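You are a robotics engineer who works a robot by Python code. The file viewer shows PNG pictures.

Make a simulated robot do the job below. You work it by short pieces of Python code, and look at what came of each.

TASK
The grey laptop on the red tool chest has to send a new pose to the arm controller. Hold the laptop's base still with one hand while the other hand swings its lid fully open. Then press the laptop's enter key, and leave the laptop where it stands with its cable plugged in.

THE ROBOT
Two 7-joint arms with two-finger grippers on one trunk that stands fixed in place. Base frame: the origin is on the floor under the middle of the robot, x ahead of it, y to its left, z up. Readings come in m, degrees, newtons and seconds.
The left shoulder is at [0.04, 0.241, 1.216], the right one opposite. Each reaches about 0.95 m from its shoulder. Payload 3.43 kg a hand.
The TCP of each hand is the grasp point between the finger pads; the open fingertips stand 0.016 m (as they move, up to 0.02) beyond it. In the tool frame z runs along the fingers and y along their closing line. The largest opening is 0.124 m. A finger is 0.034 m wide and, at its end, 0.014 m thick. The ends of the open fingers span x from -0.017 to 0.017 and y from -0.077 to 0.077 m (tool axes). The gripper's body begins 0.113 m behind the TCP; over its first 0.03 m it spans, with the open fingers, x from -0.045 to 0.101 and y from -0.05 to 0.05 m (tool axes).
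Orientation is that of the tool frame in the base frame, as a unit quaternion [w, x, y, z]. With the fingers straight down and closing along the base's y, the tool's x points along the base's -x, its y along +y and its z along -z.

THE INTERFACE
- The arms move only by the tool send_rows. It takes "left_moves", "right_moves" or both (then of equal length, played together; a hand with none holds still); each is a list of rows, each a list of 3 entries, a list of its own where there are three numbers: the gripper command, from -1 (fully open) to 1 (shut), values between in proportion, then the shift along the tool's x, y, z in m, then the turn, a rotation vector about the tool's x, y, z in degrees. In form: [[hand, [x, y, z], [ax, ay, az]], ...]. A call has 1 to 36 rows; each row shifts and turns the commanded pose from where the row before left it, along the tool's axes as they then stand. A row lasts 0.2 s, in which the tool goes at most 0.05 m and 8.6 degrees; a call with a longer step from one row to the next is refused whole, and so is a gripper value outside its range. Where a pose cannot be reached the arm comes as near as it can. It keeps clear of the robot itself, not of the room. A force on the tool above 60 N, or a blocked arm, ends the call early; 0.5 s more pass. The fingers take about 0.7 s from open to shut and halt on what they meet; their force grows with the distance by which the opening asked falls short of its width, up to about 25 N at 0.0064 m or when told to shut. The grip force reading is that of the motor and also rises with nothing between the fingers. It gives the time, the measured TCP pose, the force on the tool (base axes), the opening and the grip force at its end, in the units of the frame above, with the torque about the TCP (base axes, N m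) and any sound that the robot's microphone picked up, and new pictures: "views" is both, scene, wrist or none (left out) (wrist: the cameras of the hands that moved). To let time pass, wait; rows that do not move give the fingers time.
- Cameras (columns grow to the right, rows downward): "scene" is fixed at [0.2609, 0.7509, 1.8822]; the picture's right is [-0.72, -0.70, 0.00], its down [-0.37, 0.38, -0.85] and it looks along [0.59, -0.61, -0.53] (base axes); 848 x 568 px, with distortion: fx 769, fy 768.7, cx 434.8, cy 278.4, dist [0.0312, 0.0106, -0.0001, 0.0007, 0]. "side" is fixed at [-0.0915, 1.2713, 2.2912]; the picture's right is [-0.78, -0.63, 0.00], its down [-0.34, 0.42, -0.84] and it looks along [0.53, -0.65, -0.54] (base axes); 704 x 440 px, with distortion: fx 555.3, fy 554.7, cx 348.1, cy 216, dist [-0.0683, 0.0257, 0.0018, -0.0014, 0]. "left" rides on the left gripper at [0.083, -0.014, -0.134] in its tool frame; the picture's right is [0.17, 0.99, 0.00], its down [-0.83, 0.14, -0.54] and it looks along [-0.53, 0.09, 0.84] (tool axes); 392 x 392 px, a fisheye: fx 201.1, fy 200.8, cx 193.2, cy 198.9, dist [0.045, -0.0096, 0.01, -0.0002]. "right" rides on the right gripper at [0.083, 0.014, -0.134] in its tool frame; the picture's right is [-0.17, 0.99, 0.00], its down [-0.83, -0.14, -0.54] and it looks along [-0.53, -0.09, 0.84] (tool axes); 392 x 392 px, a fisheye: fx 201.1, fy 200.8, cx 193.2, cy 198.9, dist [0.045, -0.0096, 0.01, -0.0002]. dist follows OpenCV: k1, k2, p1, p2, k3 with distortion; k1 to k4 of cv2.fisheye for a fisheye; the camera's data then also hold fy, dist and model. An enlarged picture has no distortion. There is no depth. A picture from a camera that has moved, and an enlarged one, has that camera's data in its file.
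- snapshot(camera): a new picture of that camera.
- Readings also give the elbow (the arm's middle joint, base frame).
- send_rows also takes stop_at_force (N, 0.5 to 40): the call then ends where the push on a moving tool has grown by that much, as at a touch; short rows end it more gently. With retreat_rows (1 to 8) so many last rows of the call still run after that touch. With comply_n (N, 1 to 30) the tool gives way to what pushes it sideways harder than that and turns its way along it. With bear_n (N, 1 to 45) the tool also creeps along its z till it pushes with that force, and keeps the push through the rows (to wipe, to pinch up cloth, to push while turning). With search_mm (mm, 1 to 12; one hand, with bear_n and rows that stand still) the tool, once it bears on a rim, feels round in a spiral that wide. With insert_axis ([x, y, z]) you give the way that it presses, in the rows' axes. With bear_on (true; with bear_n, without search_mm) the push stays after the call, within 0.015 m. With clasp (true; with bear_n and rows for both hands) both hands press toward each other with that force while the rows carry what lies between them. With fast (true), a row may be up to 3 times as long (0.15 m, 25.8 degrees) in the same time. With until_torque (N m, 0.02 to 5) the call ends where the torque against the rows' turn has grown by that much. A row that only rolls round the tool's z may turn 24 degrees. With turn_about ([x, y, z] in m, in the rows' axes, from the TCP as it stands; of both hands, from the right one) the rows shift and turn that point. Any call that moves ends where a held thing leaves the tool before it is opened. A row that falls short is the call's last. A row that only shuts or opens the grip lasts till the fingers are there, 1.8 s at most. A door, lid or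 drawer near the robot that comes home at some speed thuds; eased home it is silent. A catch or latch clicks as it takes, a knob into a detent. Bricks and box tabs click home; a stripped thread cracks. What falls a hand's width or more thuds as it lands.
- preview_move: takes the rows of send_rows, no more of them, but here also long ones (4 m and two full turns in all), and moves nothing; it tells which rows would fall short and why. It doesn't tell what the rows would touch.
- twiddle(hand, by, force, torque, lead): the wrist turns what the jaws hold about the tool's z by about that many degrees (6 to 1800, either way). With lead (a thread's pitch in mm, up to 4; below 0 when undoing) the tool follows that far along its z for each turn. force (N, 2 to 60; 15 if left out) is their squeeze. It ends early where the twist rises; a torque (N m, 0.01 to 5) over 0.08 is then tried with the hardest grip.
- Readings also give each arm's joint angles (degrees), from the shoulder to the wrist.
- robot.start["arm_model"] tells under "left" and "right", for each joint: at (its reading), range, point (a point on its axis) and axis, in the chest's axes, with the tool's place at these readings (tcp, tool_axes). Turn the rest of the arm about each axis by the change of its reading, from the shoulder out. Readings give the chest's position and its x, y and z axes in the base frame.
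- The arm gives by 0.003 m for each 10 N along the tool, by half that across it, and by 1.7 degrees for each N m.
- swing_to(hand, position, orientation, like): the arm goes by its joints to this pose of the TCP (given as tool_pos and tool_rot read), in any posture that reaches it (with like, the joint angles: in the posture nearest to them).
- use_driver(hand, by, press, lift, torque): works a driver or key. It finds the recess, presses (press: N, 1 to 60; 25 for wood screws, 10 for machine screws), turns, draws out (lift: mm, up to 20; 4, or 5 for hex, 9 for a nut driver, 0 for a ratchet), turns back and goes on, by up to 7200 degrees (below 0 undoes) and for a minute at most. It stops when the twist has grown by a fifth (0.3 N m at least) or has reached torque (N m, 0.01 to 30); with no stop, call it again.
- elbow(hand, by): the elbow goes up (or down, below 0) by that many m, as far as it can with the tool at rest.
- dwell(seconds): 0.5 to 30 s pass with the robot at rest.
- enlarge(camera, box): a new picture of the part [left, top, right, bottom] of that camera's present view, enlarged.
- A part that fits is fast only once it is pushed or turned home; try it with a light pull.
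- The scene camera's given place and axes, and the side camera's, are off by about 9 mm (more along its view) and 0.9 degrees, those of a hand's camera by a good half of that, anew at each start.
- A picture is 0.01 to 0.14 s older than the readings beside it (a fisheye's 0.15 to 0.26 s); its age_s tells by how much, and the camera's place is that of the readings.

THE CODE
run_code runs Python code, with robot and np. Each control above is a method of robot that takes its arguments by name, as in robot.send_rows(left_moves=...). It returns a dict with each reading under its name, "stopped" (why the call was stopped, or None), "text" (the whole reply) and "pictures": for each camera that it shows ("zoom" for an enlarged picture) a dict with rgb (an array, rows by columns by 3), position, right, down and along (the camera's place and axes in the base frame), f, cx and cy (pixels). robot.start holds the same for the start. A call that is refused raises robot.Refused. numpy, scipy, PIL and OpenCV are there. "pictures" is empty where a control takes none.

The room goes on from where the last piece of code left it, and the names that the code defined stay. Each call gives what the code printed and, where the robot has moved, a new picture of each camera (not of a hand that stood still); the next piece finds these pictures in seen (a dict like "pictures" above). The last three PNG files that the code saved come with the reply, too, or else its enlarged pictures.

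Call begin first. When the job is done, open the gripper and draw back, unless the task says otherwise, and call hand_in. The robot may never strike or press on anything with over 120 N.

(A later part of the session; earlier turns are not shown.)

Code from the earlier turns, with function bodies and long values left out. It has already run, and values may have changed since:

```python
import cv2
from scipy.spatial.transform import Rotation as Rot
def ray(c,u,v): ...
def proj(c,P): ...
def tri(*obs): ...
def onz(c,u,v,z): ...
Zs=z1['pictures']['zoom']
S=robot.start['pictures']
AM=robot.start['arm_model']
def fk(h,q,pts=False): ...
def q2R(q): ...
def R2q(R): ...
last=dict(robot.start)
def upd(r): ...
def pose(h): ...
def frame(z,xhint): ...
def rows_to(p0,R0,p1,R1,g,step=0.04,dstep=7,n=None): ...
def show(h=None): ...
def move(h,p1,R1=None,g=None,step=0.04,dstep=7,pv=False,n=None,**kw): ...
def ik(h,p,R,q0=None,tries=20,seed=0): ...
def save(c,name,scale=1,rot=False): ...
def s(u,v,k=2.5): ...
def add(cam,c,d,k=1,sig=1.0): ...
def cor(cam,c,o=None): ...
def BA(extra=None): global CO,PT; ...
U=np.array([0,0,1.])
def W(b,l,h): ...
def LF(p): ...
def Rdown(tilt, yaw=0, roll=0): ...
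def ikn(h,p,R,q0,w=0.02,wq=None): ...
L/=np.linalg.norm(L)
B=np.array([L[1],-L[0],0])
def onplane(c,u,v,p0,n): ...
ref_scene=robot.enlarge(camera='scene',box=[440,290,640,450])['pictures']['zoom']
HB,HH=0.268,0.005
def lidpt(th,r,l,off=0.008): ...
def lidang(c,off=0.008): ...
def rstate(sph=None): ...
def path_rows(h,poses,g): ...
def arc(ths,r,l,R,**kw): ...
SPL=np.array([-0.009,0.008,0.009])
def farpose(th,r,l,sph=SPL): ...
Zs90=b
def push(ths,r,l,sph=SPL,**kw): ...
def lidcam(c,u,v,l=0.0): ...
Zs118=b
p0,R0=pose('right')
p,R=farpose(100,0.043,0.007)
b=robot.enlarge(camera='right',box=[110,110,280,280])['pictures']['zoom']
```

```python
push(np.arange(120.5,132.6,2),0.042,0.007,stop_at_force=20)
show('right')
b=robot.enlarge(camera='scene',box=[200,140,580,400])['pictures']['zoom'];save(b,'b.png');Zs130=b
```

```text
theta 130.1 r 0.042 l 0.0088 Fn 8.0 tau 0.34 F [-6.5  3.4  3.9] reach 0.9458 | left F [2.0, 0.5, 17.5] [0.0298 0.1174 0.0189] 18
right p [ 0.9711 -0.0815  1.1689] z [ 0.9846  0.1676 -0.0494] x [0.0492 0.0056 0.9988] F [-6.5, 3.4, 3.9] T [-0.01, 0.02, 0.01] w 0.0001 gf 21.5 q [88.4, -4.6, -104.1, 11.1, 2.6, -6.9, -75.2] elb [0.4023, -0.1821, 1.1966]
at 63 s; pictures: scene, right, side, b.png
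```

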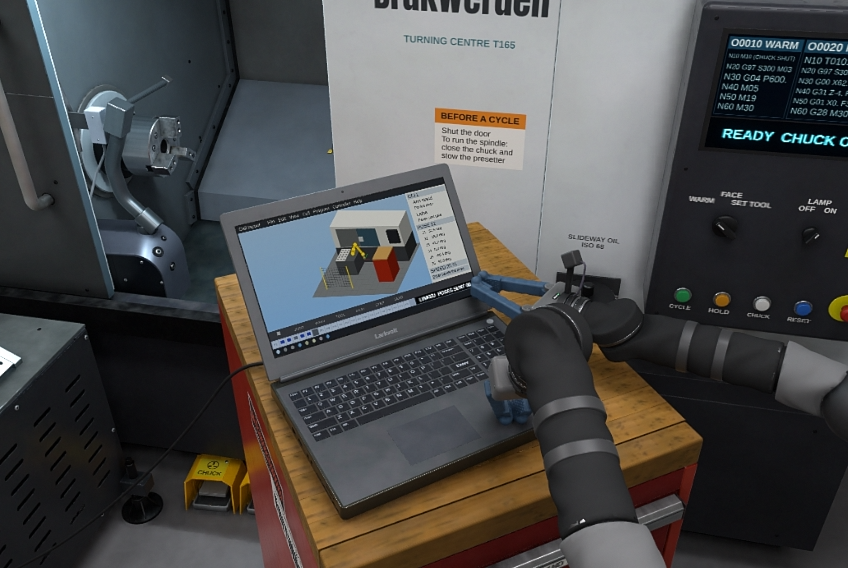

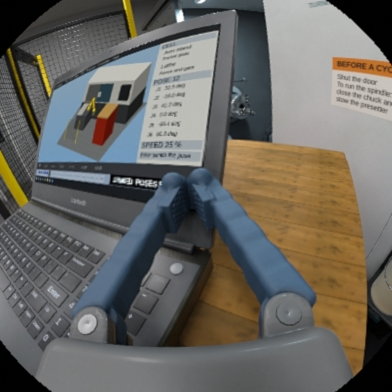

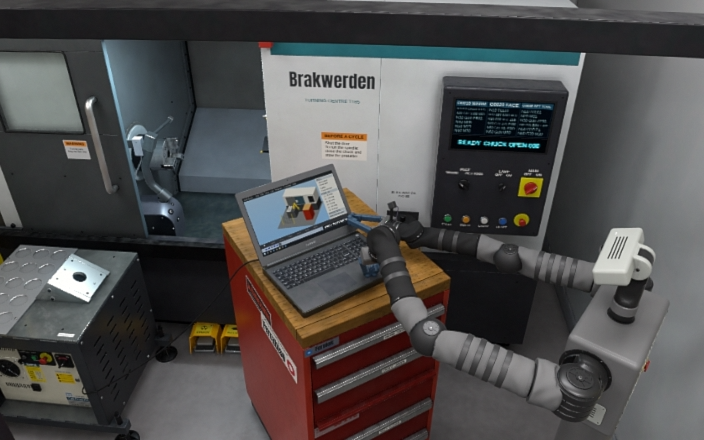

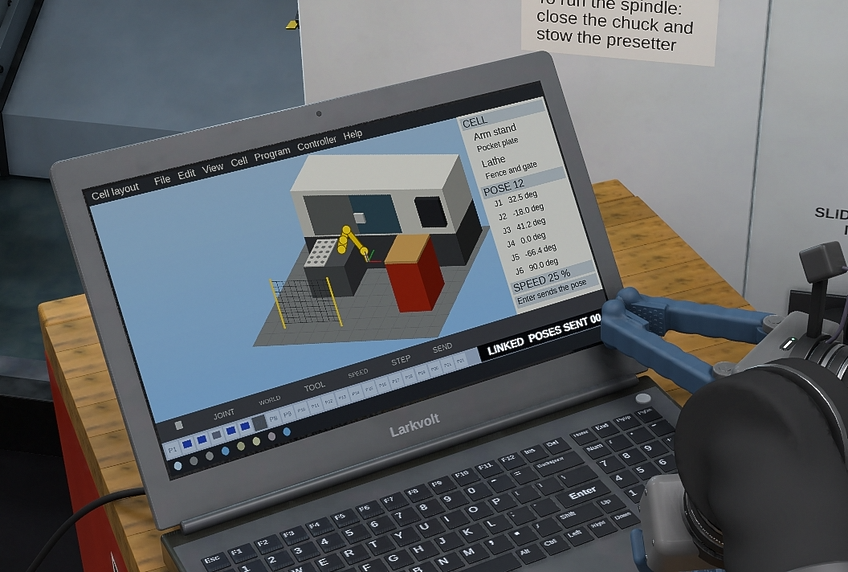

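```python
print(lidcam(Zs130,549,49))
a=robot.enlarge(camera='scene',box=[450,230,848,480])['pictures']['zoom'];save(a,'a.png')
b=robot.enlarge(camera='side',box=[330,180,560,320])['pictures']['zoom'];save(b,'b.png')
p,R,P=fk('right',last['right_joint angles'],True);print(p,P)
print(P[5],AM['right']['axis'])
def axes(h,q):
    m=AM[h];R=np.eye(3);A=[]
    for i in range(7):
        a=np.array(m['axis'][i]);a=a/np.linalg.norm(a);A.append(R@a);R=R@Rot.from_rotvec(a*np.radians(q[i]-m['at'][i])).as_matrix()
    return np.array(A)
print(axes('right',last['right_joint angles']))
print(proj(cor('scene',a),P[4:]))
```

```text
(np.float64(127.33949840521788), np.float64(0.26555086582035975))
[ 0.9716 -0.0813  1.1687] [[ 0.0396 -0.1676  1.2161]
 [ 0.0396 -0.2405  1.2161]
 [ 0.149  -0.2317  1.2131]
 [ 0.4019 -0.1808  1.1984]
 [ 0.5129 -0.1818  1.1978]
 [ 0.7304 -0.1219  1.1811]
 [ 0.7845 -0.1128  1.1783]]
[ 0.7304 -0.1219  1.1811] [[0.0, -1.0, 0.0], [0.9705, 0.0, -0.241], [0.2316, -0.2777, 0.9323], [-0.8306, 0.4425, 0.3381], [0.5541, 0.717, 0.4229], [0.1879, 0.8464, -0.4984], [0.0013, 0.0018, -1.0]]
[[ 0.     -1.      0.    ]
 [-0.0279  0.     -0.9996]
 [ 0.9964  0.0803 -0.0278]
 [ 0.0075  0.243   0.97  ]
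 [ 0.9615  0.2649 -0.0737]
 [ 0.4982  0.306   0.8113]
 [ 0.9848  0.1659 -0.0508]]
[[706.9683 310.7958]
 [366.2733 230.3328]
 [295.2612 207.5495]]
at 63 s; pictures: a.png, b.png
```

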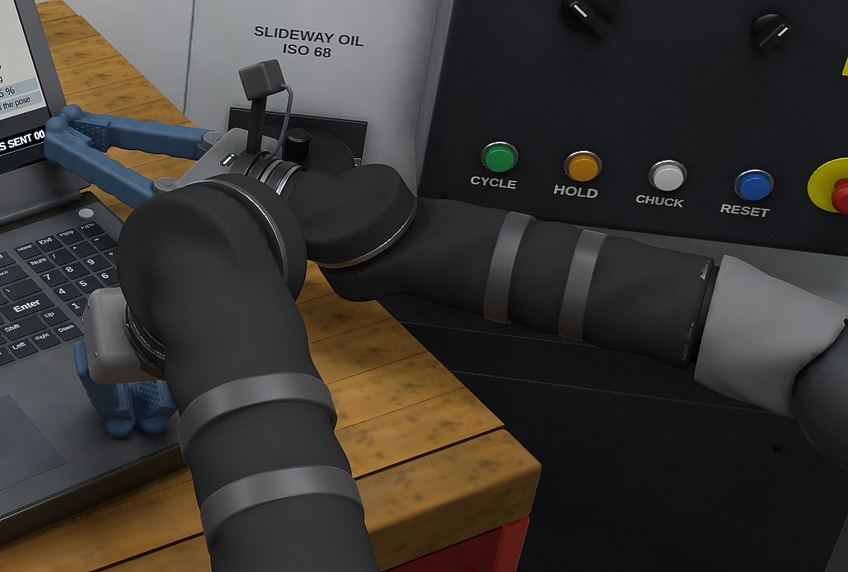

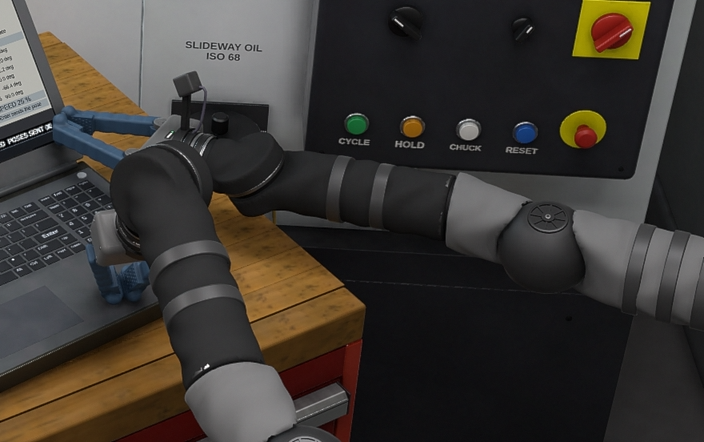

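```python
p0,R0=pose('right')
move('right',p0-0.025*R0[:,2],R0,step=0.012)
r=upd(robot.elbow(hand='right',by=0.02));print(r['stopped']);show('right');print(axes('right',last['right_joint angles'])[5])
p,R=farpose(108,0.032,0.008)
move('right',p,R,step=0.008);rstate(SPL);print(LF(pose('right')[0]))
a=robot.enlarge(camera='scene',box=[450,230,848,480])['pictures']['zoom'];save(a,'a.png')
```

```text
right p [ 0.9493 -0.0884  1.1692] z [ 0.9855  0.162  -0.0494] x [0.0492 0.0054 0.9988] F [-1.0, 0.4, -0.6] T [0.01, -0.01, -0.02] w 0.0001 gf 21.3 q [90.9, 8.9, -101.8, 39.6, 6.3, -24.2, -72.6] elb [0.4074, -0.2676, 1.2146]
None
right p [ 0.9484 -0.0881  1.1691] z [ 0.9853  0.1634 -0.0495] x [0.0491 0.0069 0.9988] F [0.7, -0.1, 0.6] T [-0.01, 0.0, 0.02] w 0.0001 gf 21.1 q [94.2, 7.9, -112.1, 39.6, 6.1, -24.1, -62.0] elb [0.4096, -0.2645, 1.2312]
[0.4629 0.4875 0.7403]
right p [ 0.9528 -0.0774  1.165 ] z [ 0.983   0.1744 -0.0571] x [0.0556 0.0134 0.9984] F [-0.2, -0.4, -0.3] T [0.0, -0.03, 0.01] w 0.0001 gf 22.5 q [93.4, 5.1, -112.8, 35.1, 6.4, -21.5, -63.2] elb [0.4066, -0.2463, 1.224]
theta 107.9 r 0.033 l 0.0076 Fn -0.0 tau -0.00 F [-0.2 -0.4 -0.3] reach 0.9287 | left F [0.4, 1.1, 18.4] [0.0298 0.1174 0.0189] 18
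[0.2593 0.011  0.0481]
at 66 s; pictures: scene, right, side, a.png
```

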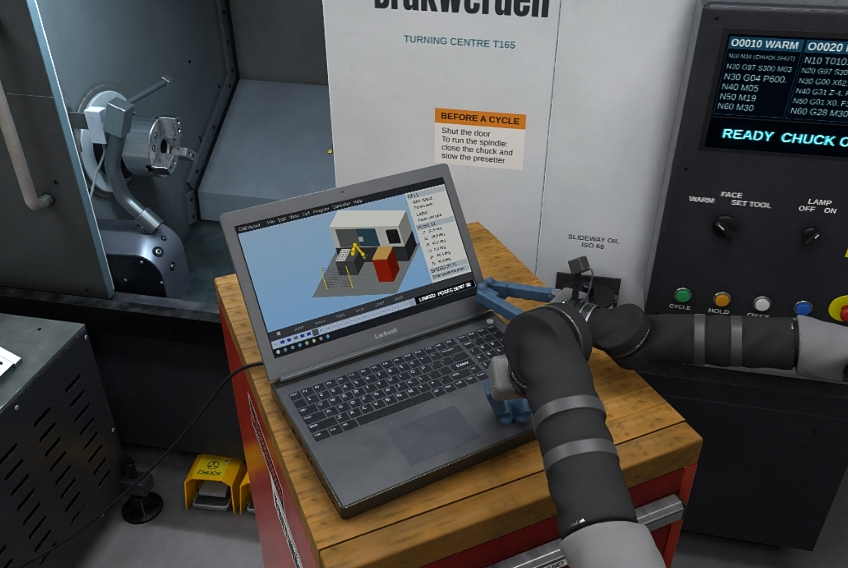

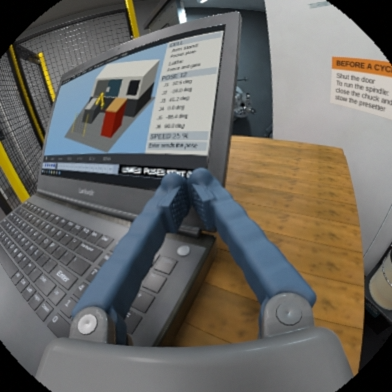

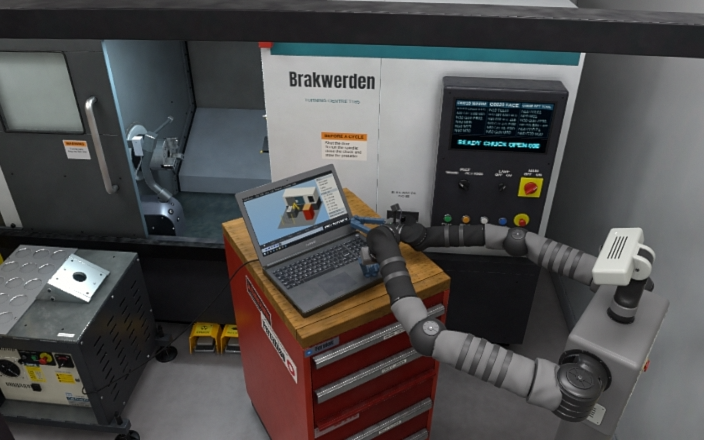

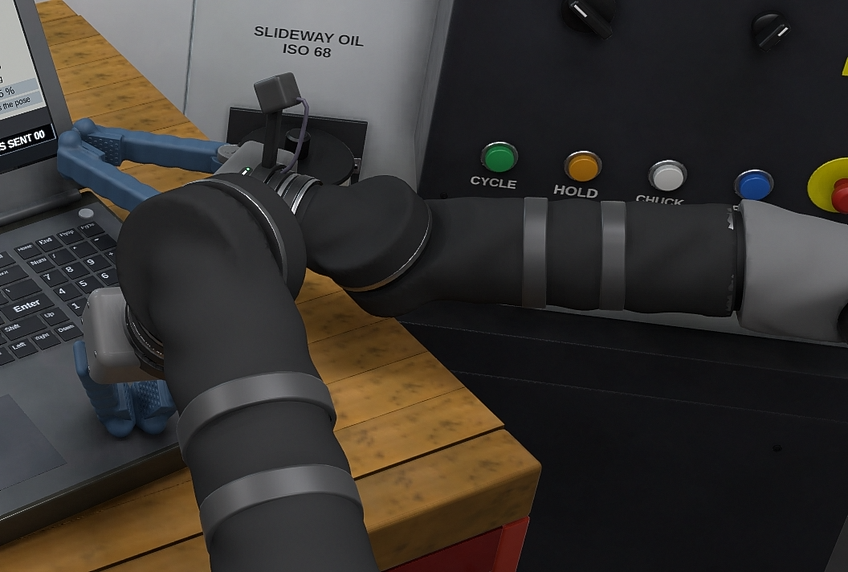

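```python
r=upd(robot.elbow(hand='right',by=0.025));print(r['stopped']);show('right');print(axes('right',last['right_joint angles'])[5])
push(np.arange(112,136.1,4),0.031,0.008,stop_at_force=22)
show('right')
b=robot.enlarge(camera='scene',box=[200,140,580,400])['pictures']['zoom'];save(b,'b.png');Zs135=b
```

```text
None
right p [ 0.9532 -0.0769  1.1669] z [ 0.9831  0.1743 -0.0556] x [0.0541 0.0133 0.9984] F [-0.3, 0.4, -0.4] T [0.0, 0.02, 0.04] w 0.0001 gf 22.1 q [98.7, 1.6, -134.6, 35.1, 6.3, -21.4, -40.6] elb [0.4038, -0.2255, 1.2502]
[0.4086 0.7407 0.5333]
theta 137.0 r 0.030 l 0.0088 Fn 3.4 tau 0.10 F [-3.9  0.4  1. ] reach 0.9423 | left F [1.0, 0.9, 19.0] [0.0299 0.1174 0.0189] 18
right p [ 0.9668 -0.0803  1.1579] z [ 0.9824  0.176  -0.0621] x [0.0618 0.0069 0.9981] F [-3.9, 0.4, 1.0] T [0.01, 0.04, -0.04] w 0.0001 gf 21.6 q [92.3, -2.2, -127.3, 19.9, 2.7, -11.8, -49.3] elb [0.4058, -0.1998, 1.2131]
at 69 s; pictures: scene, right, side, b.png
```

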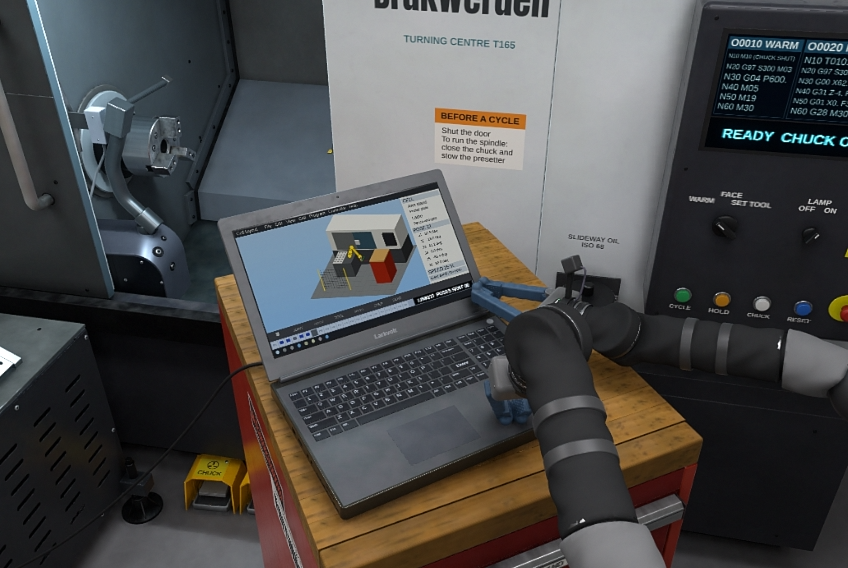

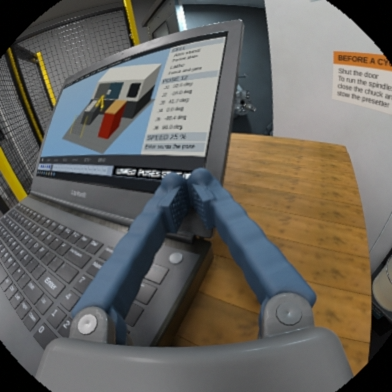

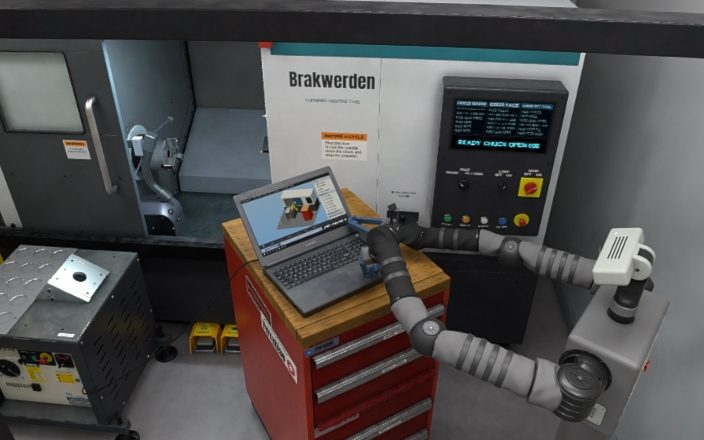

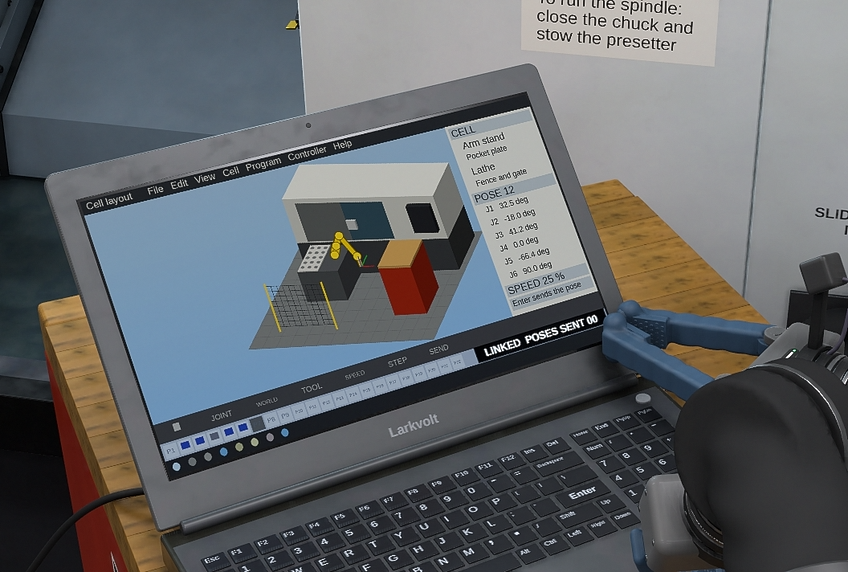

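```python
print(lidcam(Zs135,534,62))
def lidtrack():
    z=robot.enlarge(camera='scene',box=[380,140,520,240])['pictures']['zoom'];return z
zA=lidtrack();save(zA,'a.png')
push([139,141,143],0.030,0.008,stop_at_force=18)
r=upd(robot.dwell(seconds=0.6));rstate(SPL);print(r.get('right_mean force'))
show('right')
zB=lidtrack();save(zB,'b.png')
```

```text
(np.float64(134.15096181256504), np.float64(0.2654728466010236))
theta 136.8 r 0.031 l 0.0090 Fn 15.8 tau 0.49 F [-15.2   3.4   7.1] reach 0.9430 | left F [4.3, 0.7, 17.9] [0.0298 0.1174 0.0189] 18
theta 136.8 r 0.031 l 0.0090 Fn 15.5 tau 0.48 F [-14.8   2.9   7.2] reach 0.9430 | left F [3.0, -1.0, 18.4] [0.0298 0.1174 0.0189] 18
[-14.79, 4.16, 7.2]
right p [ 0.9675 -0.0801  1.1586] z [ 0.9833  0.1688 -0.0681] x [0.0671 0.0114 0.9977] F [-14.8, 2.9, 7.2] T [0.02, 0.13, -0.05] w 0.0001 gf 21.4 q [91.5, -4.0, -129.8, 16.2, 6.6, -9.7, -51.9] elb [0.4078, -0.1925, 1.2045]
at 71 s; pictures: scene, right, side, a.png, b.png
```

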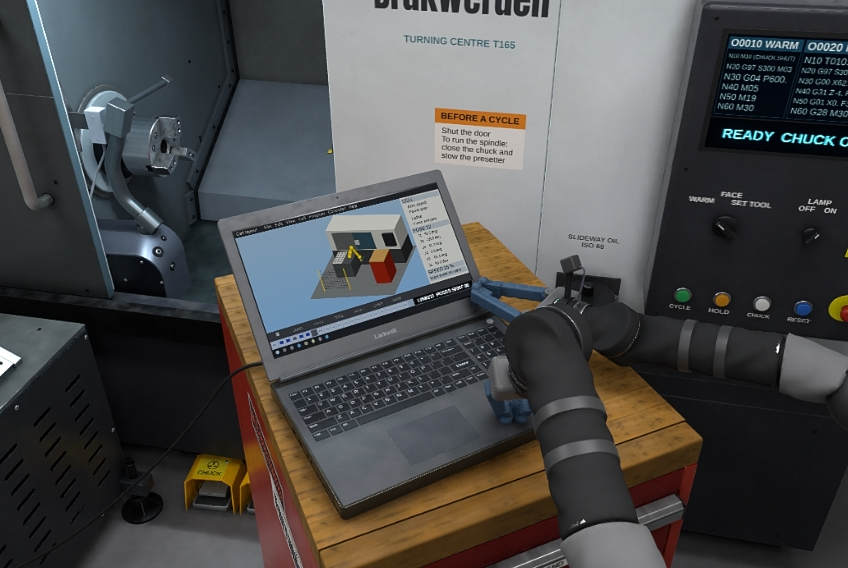

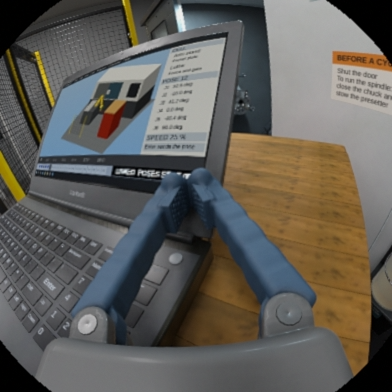

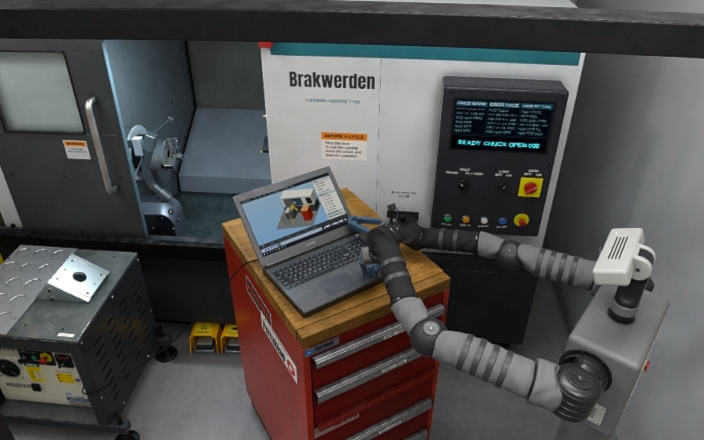

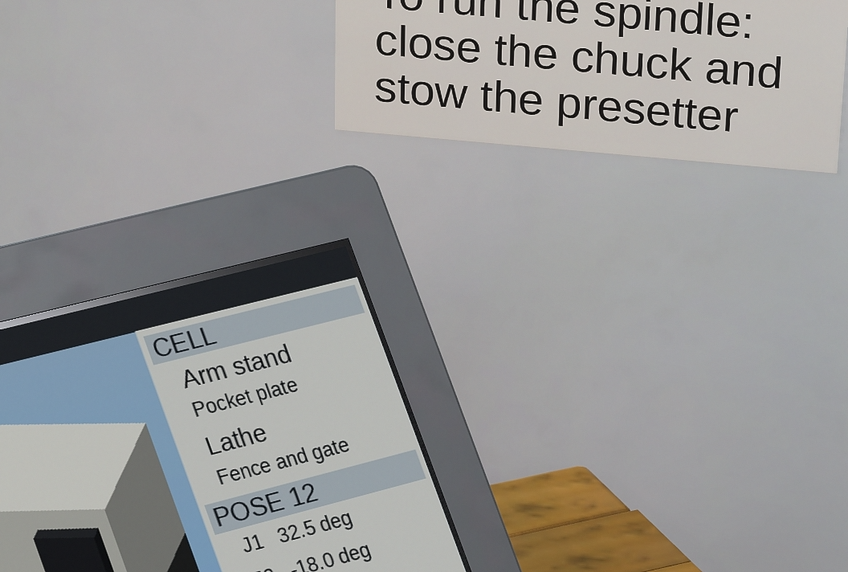

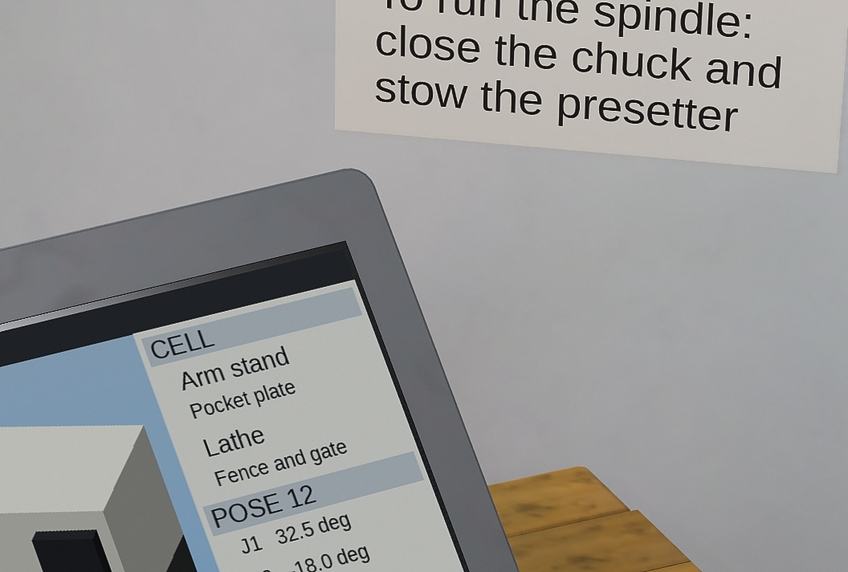

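```python
def scr(z):
    g=cv2.cvtColor(np.asarray(z['rgb']).astype(np.uint8),cv2.COLOR_RGB2GRAY)
    t=cv2.cvtColor(np.asarray(zA['rgb']).astype(np.uint8),cv2.COLOR_RGB2GRAY)[225:380,240:380]
    m=cv2.matchTemplate(g,t,cv2.TM_CCOEFF_NORMED);_,mx,_,loc=cv2.minMaxLoc(m)
    du,dv=loc[0]-240,loc[1]-225
    return (du,dv),round(mx,2),lidcam(z,372+du,161+dv)
print(scr(zA),scr(zB))
t=np.radians(135);n=np.sin(t)*B+np.cos(t)*U
for i in range(2):
    p0,R0=pose('right')
    r=upd(robot.send_rows(right_moves=[[1,(R0.T@n*0.0007).tolist(),[0,0,0]]]*2+[[1,[0,0,0],[0,0,0]]]*3));print(r['stopped'],r.get('right_mean force'));rstate(SPL)
    zC=lidtrack();print(scr(zC))
    if np.linalg.norm(last['right_ft_force'])>24:break
save(zC,'a.png');show('right')
```

```text
((0, 0), 1.0, (np.float64(133.59554942274204), np.float64(0.2645820671918216))) ((-2, 2), 0.99, (np.float64(133.9652417317529), np.float64(0.26459945212937325)))
None [-20.06, 3.42, 9.66]
theta 137.4 r 0.031 l 0.0091 Fn 21.3 tau 0.67 F [-19.6   3.6  10.7] reach 0.9435 | left F [6.6, -1.2, 17.6] [0.0299 0.1172 0.019 ] 18
((-4, 2), 0.99, (np.float64(134.23523748971118), np.float64(0.26511164165040413)))
None [-19.14, 3.27, 8.42]
theta 137.3 r 0.031 l 0.0096 Fn 19.5 tau 0.61 F [-18.8   2.8   9.2] reach 0.9436 | left F [6.1, -0.4, 16.4] [0.0299 0.1172 0.019 ] 18
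((-4, 2), 0.99, (np.float64(134.23523748971118), np.float64(0.26511164165040413)))
right p [ 0.968  -0.0796  1.1585] z [ 0.9835  0.1674 -0.0682] x [0.067  0.0128 0.9977] F [-18.8, 2.8, 9.2] T [-0.01, 0.18, -0.1] w 0.0001 gf 21.3 q [90.5, -5.4, -130.9, 12.6, 7.7, -7.6, -53.1] elb [0.4024, -0.1838, 1.1985]
at 73 s; pictures: scene, side, a.png
```

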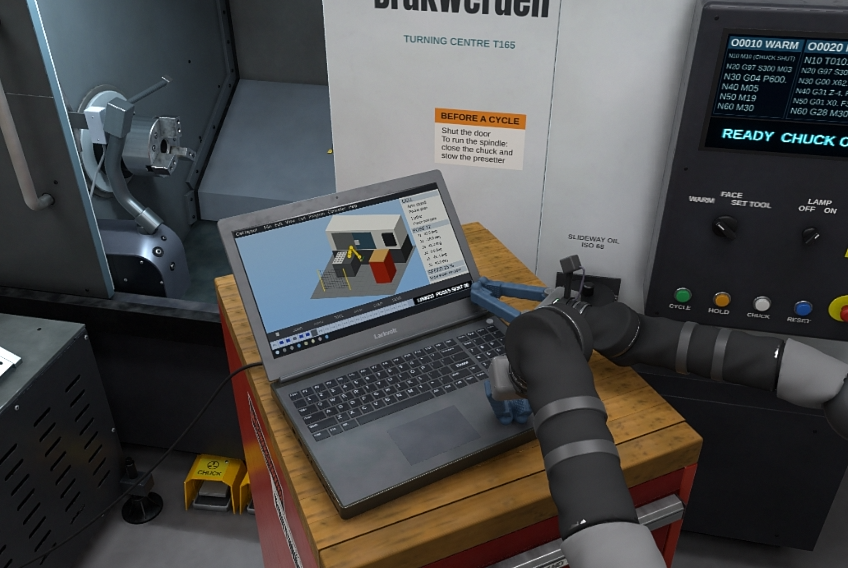

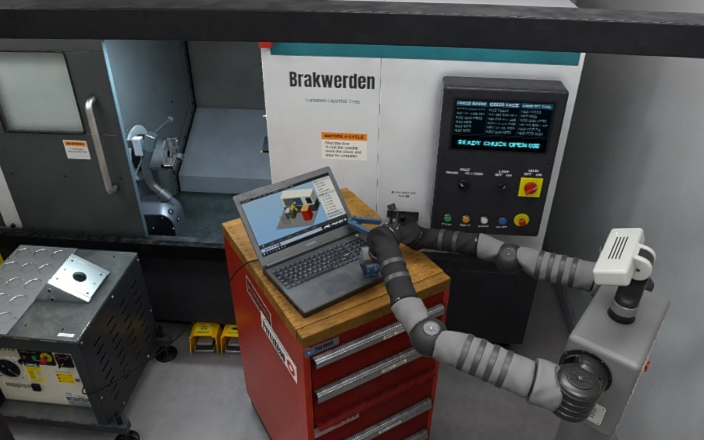

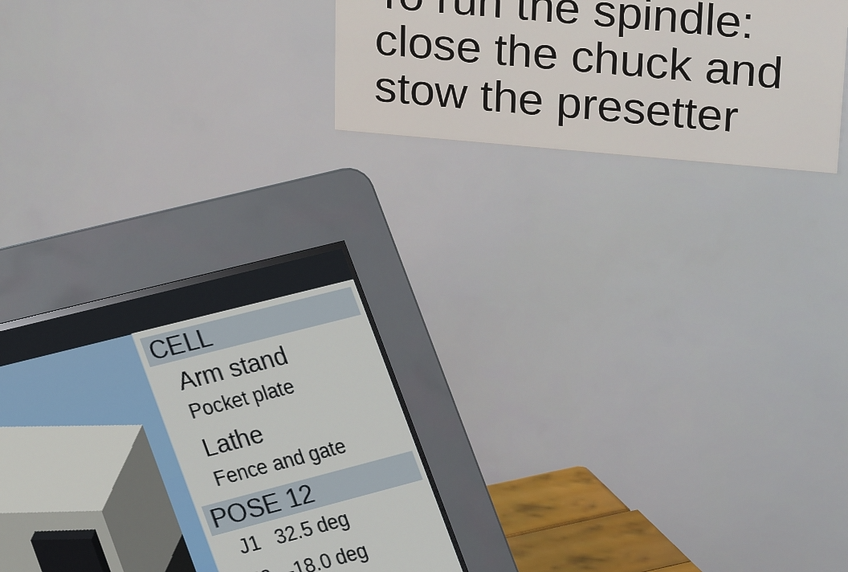

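```python
for i in range(3):
    p0,R0=pose('right')
    r=upd(robot.send_rows(right_moves=[[1,(R0.T@(-U)*0.0008).tolist(),[0,0,0]]]*2+[[1,[0,0,0],[0,0,0]]]*3));print(r['stopped'],r.get('right_mean force'));rstate(SPL)
    zC=lidtrack();print(scr(zC))
    if np.linalg.norm(last['right_ft_force'])>27:break
show('right')
```

```text
None [-18.1, 3.91, 10.69]
theta 137.4 r 0.031 l 0.0096 Fn 20.5 tau 0.64 F [-17.7   4.1  11.2] reach 0.9436 | left F [6.3, -0.5, 17.8] [0.0299 0.1172 0.019 ] 18
((-4, 2), 0.99, (np.float64(134.23523748971118), np.float64(0.26511164165040413)))
None [-16.61, 5.02, 15.35]
theta 137.5 r 0.031 l 0.0096 Fn 22.8 tau 0.71 F [-15.8   5.8  15.5] reach 0.9435 | left F [6.7, -0.5, 16.2] [0.0299 0.1172 0.019 ] 18
((-4, 2), 0.99, (np.float64(134.23523748971118), np.float64(0.26511164165040413)))
None [-15.83, 6.48, 16.86]
theta 137.5 r 0.031 l 0.0096 Fn 23.6 tau 0.73 F [-15.5   5.9  16.9] reach 0.9435 | left F [6.2, -0.2, 17.2] [0.0299 0.1172 0.019 ] 18
((-4, 2), 0.99, (np.float64(134.23523748971118), np.float64(0.26511164165040413)))
right p [ 0.9679 -0.0796  1.1583] z [ 0.9841  0.1674 -0.06  ] x [0.0583 0.0149 0.9982] F [-15.5, 5.9, 16.9] T [-0.04, 0.0, -0.03] w 0.0001 gf 21.5 q [89.5, -5.8, -128.2, 10.8, 2.2, -6.9, -50.9] elb [0.4031, -0.1833, 1.1931]
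at 76 s; pictures: scene, side, 122_zoom.png, 124_zoom.png, 126_zoom.png
```

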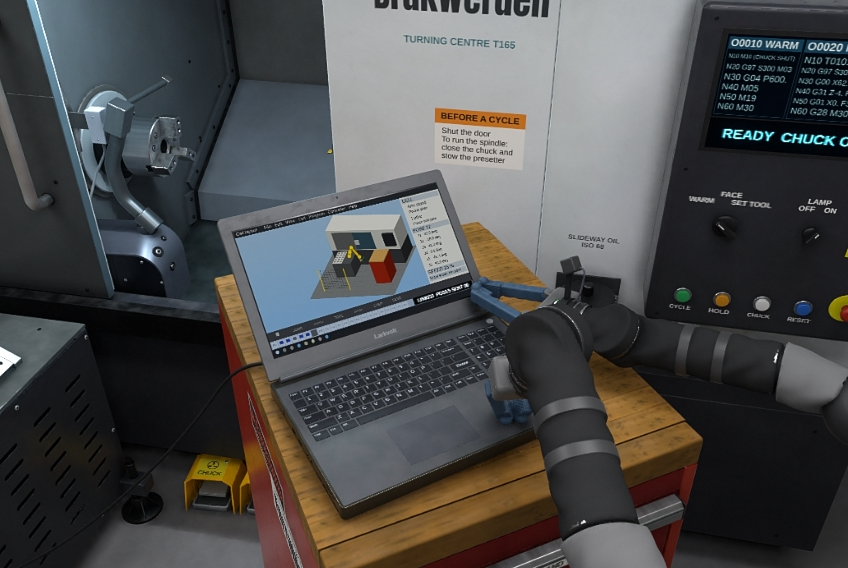

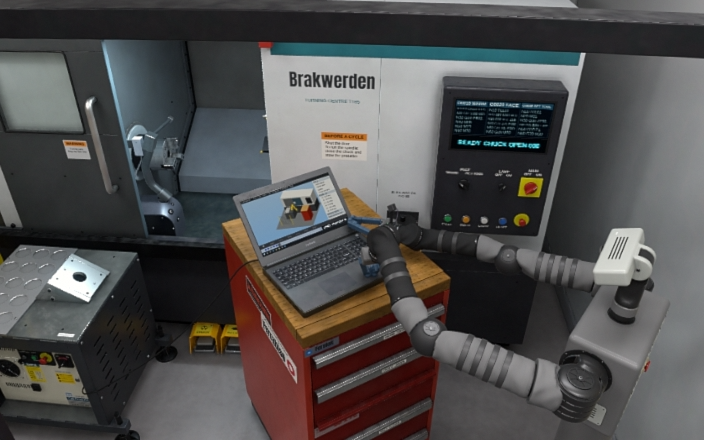

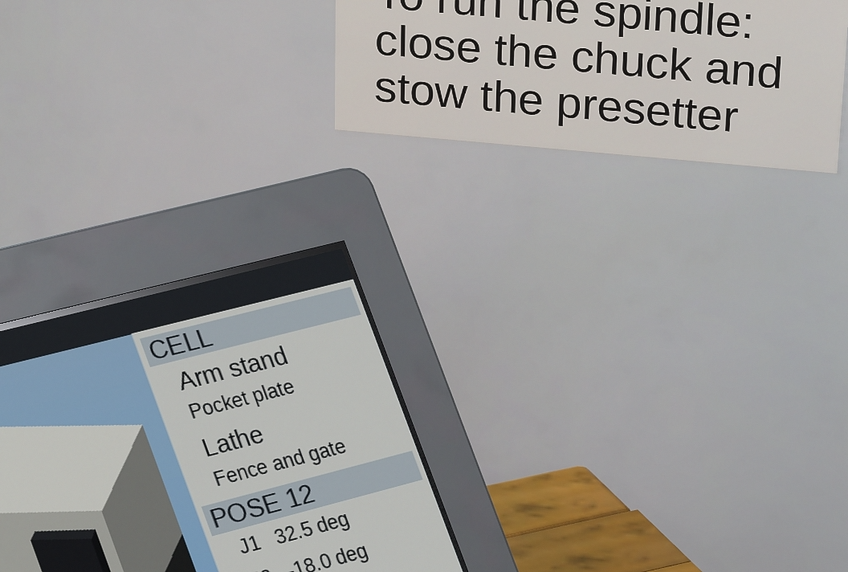

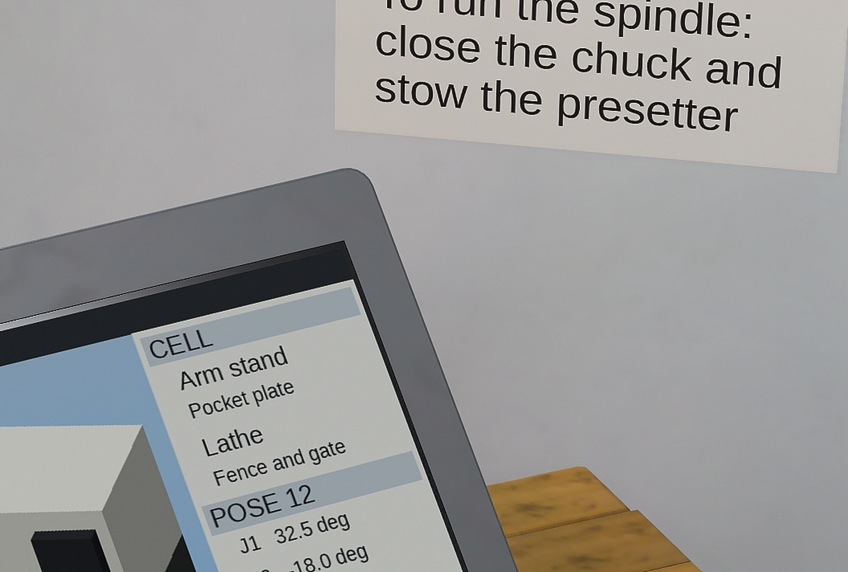

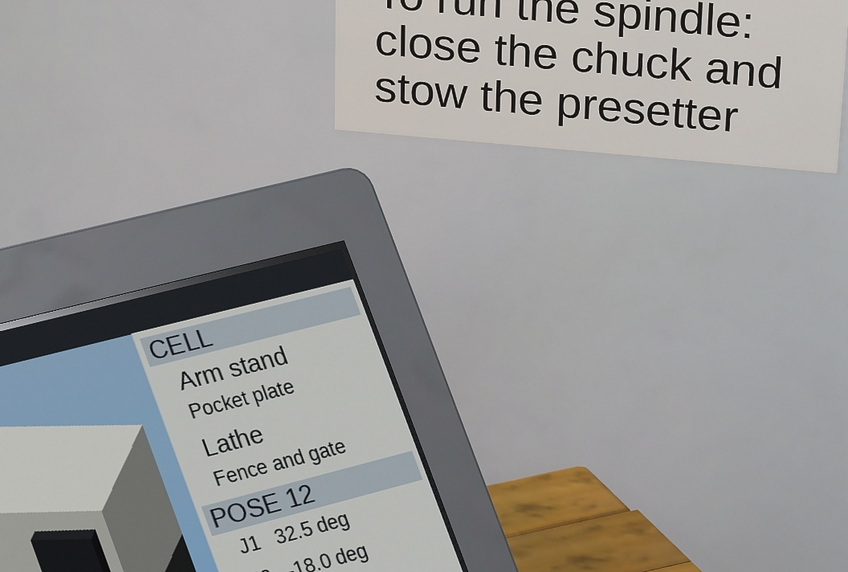

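```python
p0,R0=pose('right')
move('right',p0-0.012*R0[:,2]+0.010*U,R0,n=3)
p0,R0=pose('right')
move('right',p0-0.14*R0[:,2]+0.09*U-0.03*L,R0,step=0.025)
print(scr(lidtrack()),last['left_ft_force'])
p0,R0=pose('left')
move('left',p0+0.04*U,R0,n=5)
move('left',[0.60,0.30,1.30],Rdown(30,-25),step=0.03)
print(scr(lidtrack()))
a=robot.enlarge(camera='scene',box=[440,290,640,450])['pictures']['zoom'];save(a,'a.png');Zk=a
save(ref_scene,'b.png')
c=robot.enlarge(camera='scene',box=[240,260,620,540])['pictures']['zoom'];save(c,'c.png')
```

```text
right p [ 0.9589 -0.0859  1.1589] z [ 0.984   0.1646 -0.0682] x [0.067  0.0127 0.9977] F [-0.7, 0.2, 0.6] T [-0.02, 0.03, 0.01] w 0.0001 gf 21.2 q [94.8, 2.9, -123.0, 31.6, 6.9, -19.0, -54.4] elb [0.4068, -0.2333, 1.2292]
right p [ 0.8146 -0.1345  1.2571] z [ 0.9842  0.1632 -0.0683] x [0.0669 0.014  0.9977] F [-0.3, -0.4, -0.2] T [0.04, 0.04, 0.01] w 0.0001 gf 21.8 q [118.5, 29.4, -123.9, 89.4, 24.0, -47.1, -56.1] elb [0.3426, -0.3957, 1.3572]
((-4, 2), 0.99, (np.float64(134.23523748971118), np.float64(0.26511164165040413))) [0.7, -0.3, 18.4]
left p [0.7635 0.0876 1.1657] z [ 0.3929 -0.3073 -0.8667] x [-0.6823  0.5345 -0.4988] F [-0.3, -0.1, 0.2] T [-0.01, 0.01, -0.03] w 0.0 gf 23.5 q [98.3, 17.8, -75.5, 53.5, -121.0, 94.0, 149.9] elb [0.393, 0.3233, 1.2719]
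left p [0.6005 0.3023 1.2989] z [ 0.4525 -0.2155 -0.8654] x [-0.7839  0.3664 -0.5012] F [-0.3, -1.2, 0.0] T [0.02, 0.02, 0.0] w 0.0 gf 23.4 q [113.6, 52.2, -75.3, 87.1, -121.3, 115.7, 155.1] elb [0.2641, 0.5111, 1.3195]
((-4, 2), 0.99, (np.float64(134.23523748971118), np.float64(0.26511164165040413)))
at 83 s; pictures: scene, right, left, side, a.png, b.png, c.png
```

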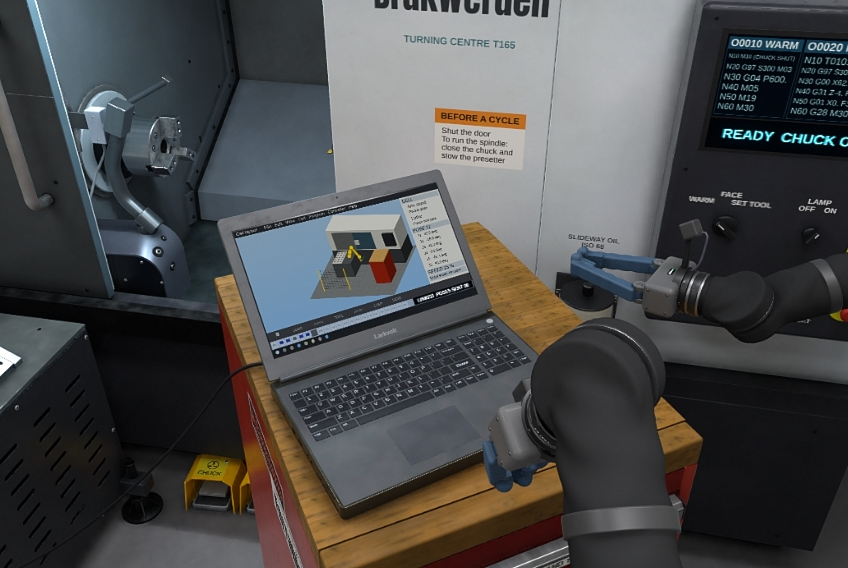

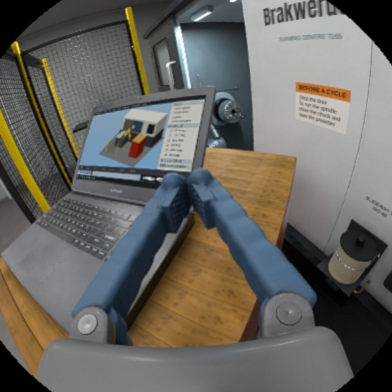

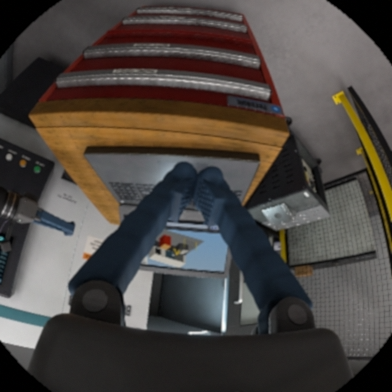

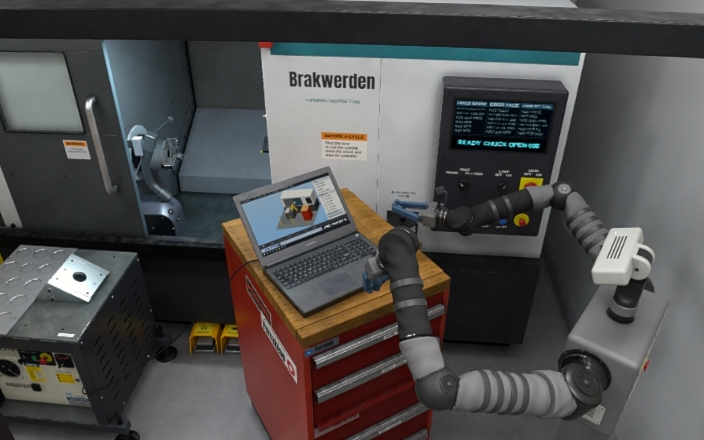

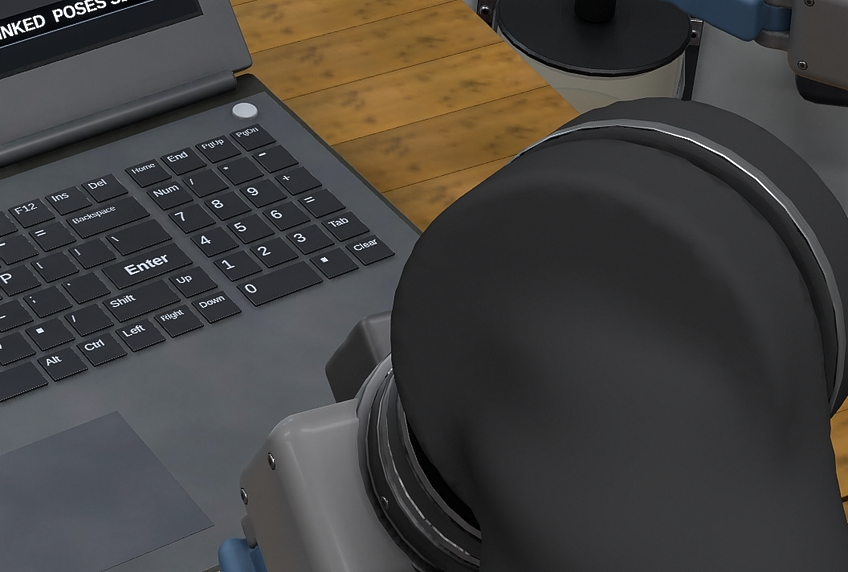

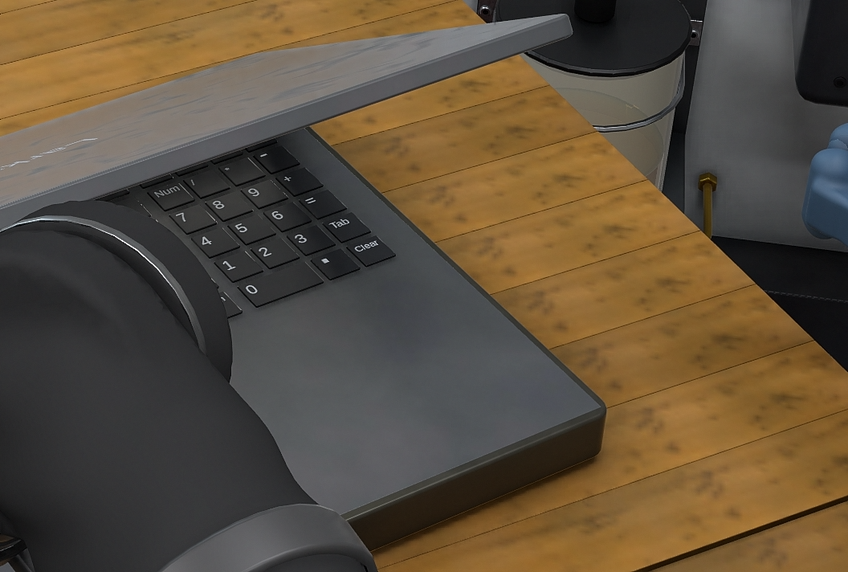

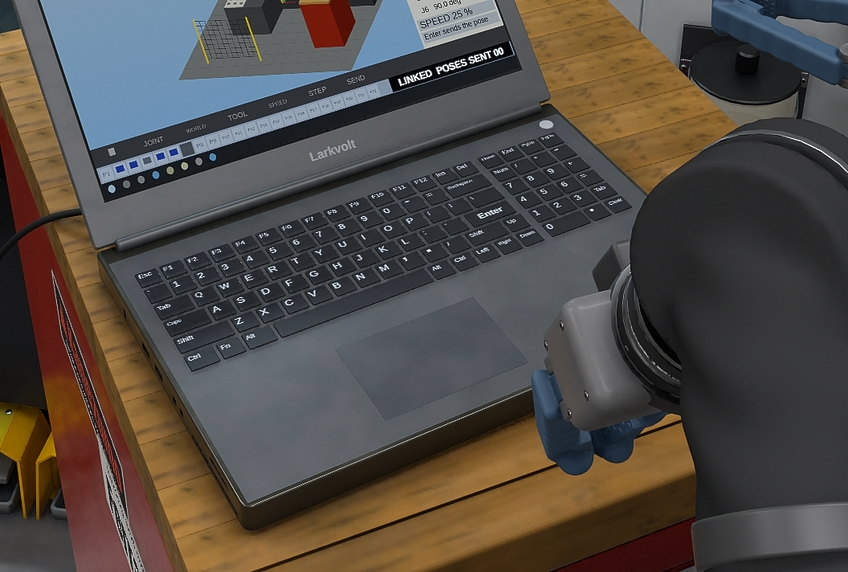

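```python
KZ=1.1175
cs=cor('scene',Zk)
for uv in [(102,268),(174,240),(193,262),(120,290),(147,264)]: print(uv,LF(onz(cs,*uv,KZ)))
ENT=W(0.168,0.120,0);ENT[2]=KZ
SK=np.array([-0.009,-0.008,0.009]);RS=0.008
def keyR(pitch,yaw,roll): return Rdown(90-pitch,yaw,180+roll)
for roll in (-30,30):
    R=keyR(30,18,roll);print(roll,[ (R@np.array([x,y,0.009]))[2].round(4) for x in (-.009,.009) for y in(-.008,.008)])
q=np.array(last['right_joint angles'])
for pitch in (26,29,32,35,38):
    R=keyR(pitch,18,-30);p=ENT+U*(RS-0.004)-R@SK
    e,qq=ikn('right',p,R,q);print(pitch,round(e,2),qq.round(0),end=' ');move('right',p,R,pv=True)
```

```text
(102, 268) [0.1774 0.1374 0.0006]
(174, 240) [0.1788 0.0996 0.0006]
(193, 262) [0.1616 0.1003 0.0006]
(120, 290) [0.1606 0.1381 0.0006]
(147, 264) [0.1702 0.1187 0.0006]
-30 [np.float64(-0.0147), np.float64(-0.0078), np.float64(-0.0012), np.float64(0.0057)]
30 [np.float64(-0.0078), np.float64(-0.0147), np.float64(0.0057), np.float64(-0.0012)]
26 0.1 [  97.   -2. -105.   37.   77.  -34. -158.] every row is in reach
29 0.12 [  95.   -4.  -95.   32.   80.  -40. -168.] every row is in reach
32 2.96 [  96.   -6.  -99.   27.   89.  -42. -172.] right hand would fall short: row 7 (row 7: joint 7 at its end (1 is at the shoulder); short by 0.005 m and 1.0 degrees; another posture of the arm reaches the last pose)
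35 9.14 [  96.   -7.  -97.   26.   90.  -44. -172.] right hand would fall short: row 7 (row 7: joint 7 at its end (1 is at the shoulder); short by 0.016 m and 3.0 degrees; no clear posture reaches the last pose from here)
38 15.46 [  96.   -8.  -95.   25.   90.  -47. -172.] right hand would fall short: row 7 (row 7: joint 7 at its end (1 is at the shoulder); short by 0.022 m and 5.0 degrees; no clear posture reaches the last pose from here)
at 83 s; pictures: scene, side
```

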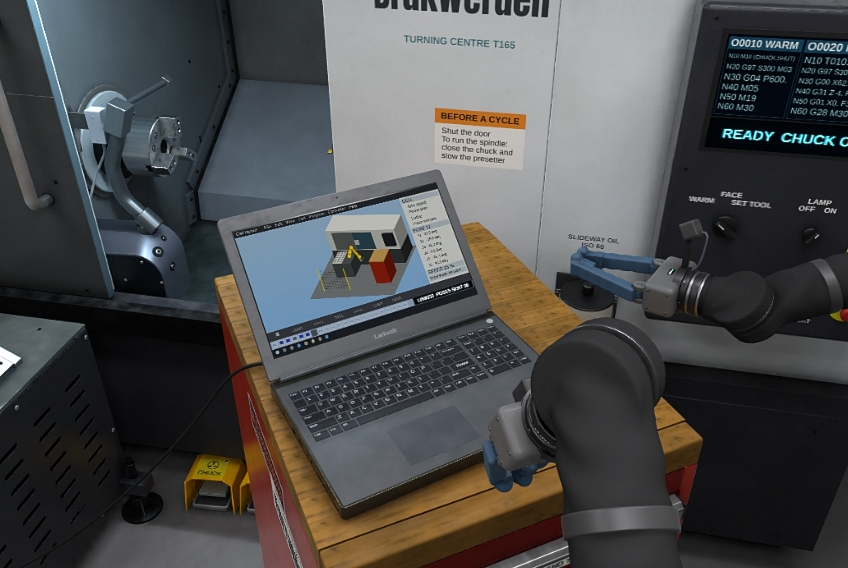

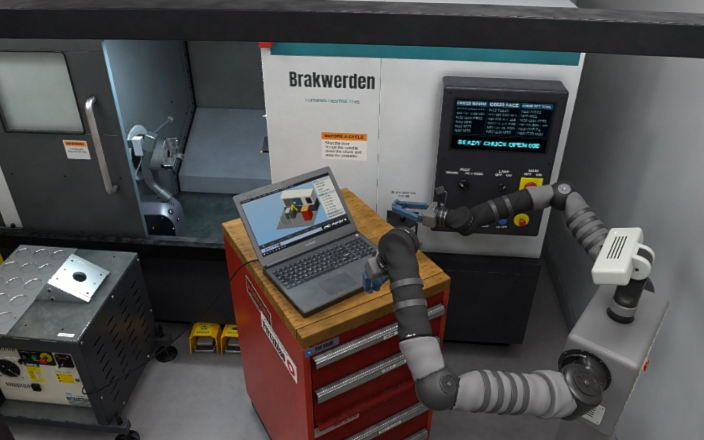

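```python
move('left',[0.50,0.36,1.36],Rdown(15,-20),step=0.035)
ENT=W(0.1695,0.119,0);ENT[2]=KZ
RK=keyR(29,18,-22)
p=ENT+U*(RS+0.03)-RK@SK
move('right',p+0.04*U-0.03*RK[:,2],RK,step=0.03,dstep=5)
K1=robot.enlarge(camera='right',box=[110,100,280,270])['pictures']['zoom'];save(K1,'a.png',2)
move('right',p,RK,step=0.012)
K2=robot.enlarge(camera='right',box=[130,130,260,260])['pictures']['zoom'];save(K2,'b.png',2)
K3=robot.enlarge(camera='scene',box=[410,300,550,395])['pictures']['zoom'];save(K3,'c.png')
```

```text
left p [0.4977 0.3577 1.3591] z [ 0.2501 -0.0883 -0.9642] x [-0.906   0.3299 -0.2652] F [0.2, 0.0, -0.6] T [-0.02, 0.02, -0.01] w 0.0 gf 23.2 q [135.6, 53.3, -92.7, 82.7, -126.7, 145.1, 137.0] elb [0.2114, 0.5136, 1.3911]
right p [0.8699 0.0371 1.228 ] z [ 0.8323  0.2654 -0.4866] x [0.3144 0.497  0.8088] F [-0.9, 0.7, -0.2] T [-0.01, -0.02, 0.01] w 0.0001 gf 21.9 q [110.8, -0.6, -115.7, 42.0, 101.2, -39.9, -154.9] elb [0.3876, -0.2073, 1.3335]
right p [0.897  0.0492 1.1679] z [ 0.8344  0.2725 -0.4791] x [0.3067 0.4926 0.8144] F [0.1, 0.2, 0.5] T [0.0, 0.03, 0.05] w 0.0001 gf 22.0 q [101.4, -6.4, -112.0, 28.2, 100.4, -36.3, -164.2] elb [0.3954, -0.1698, 1.2727]
at 89 s; pictures: scene, right, left, side, a.png, b.png, c.png
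```

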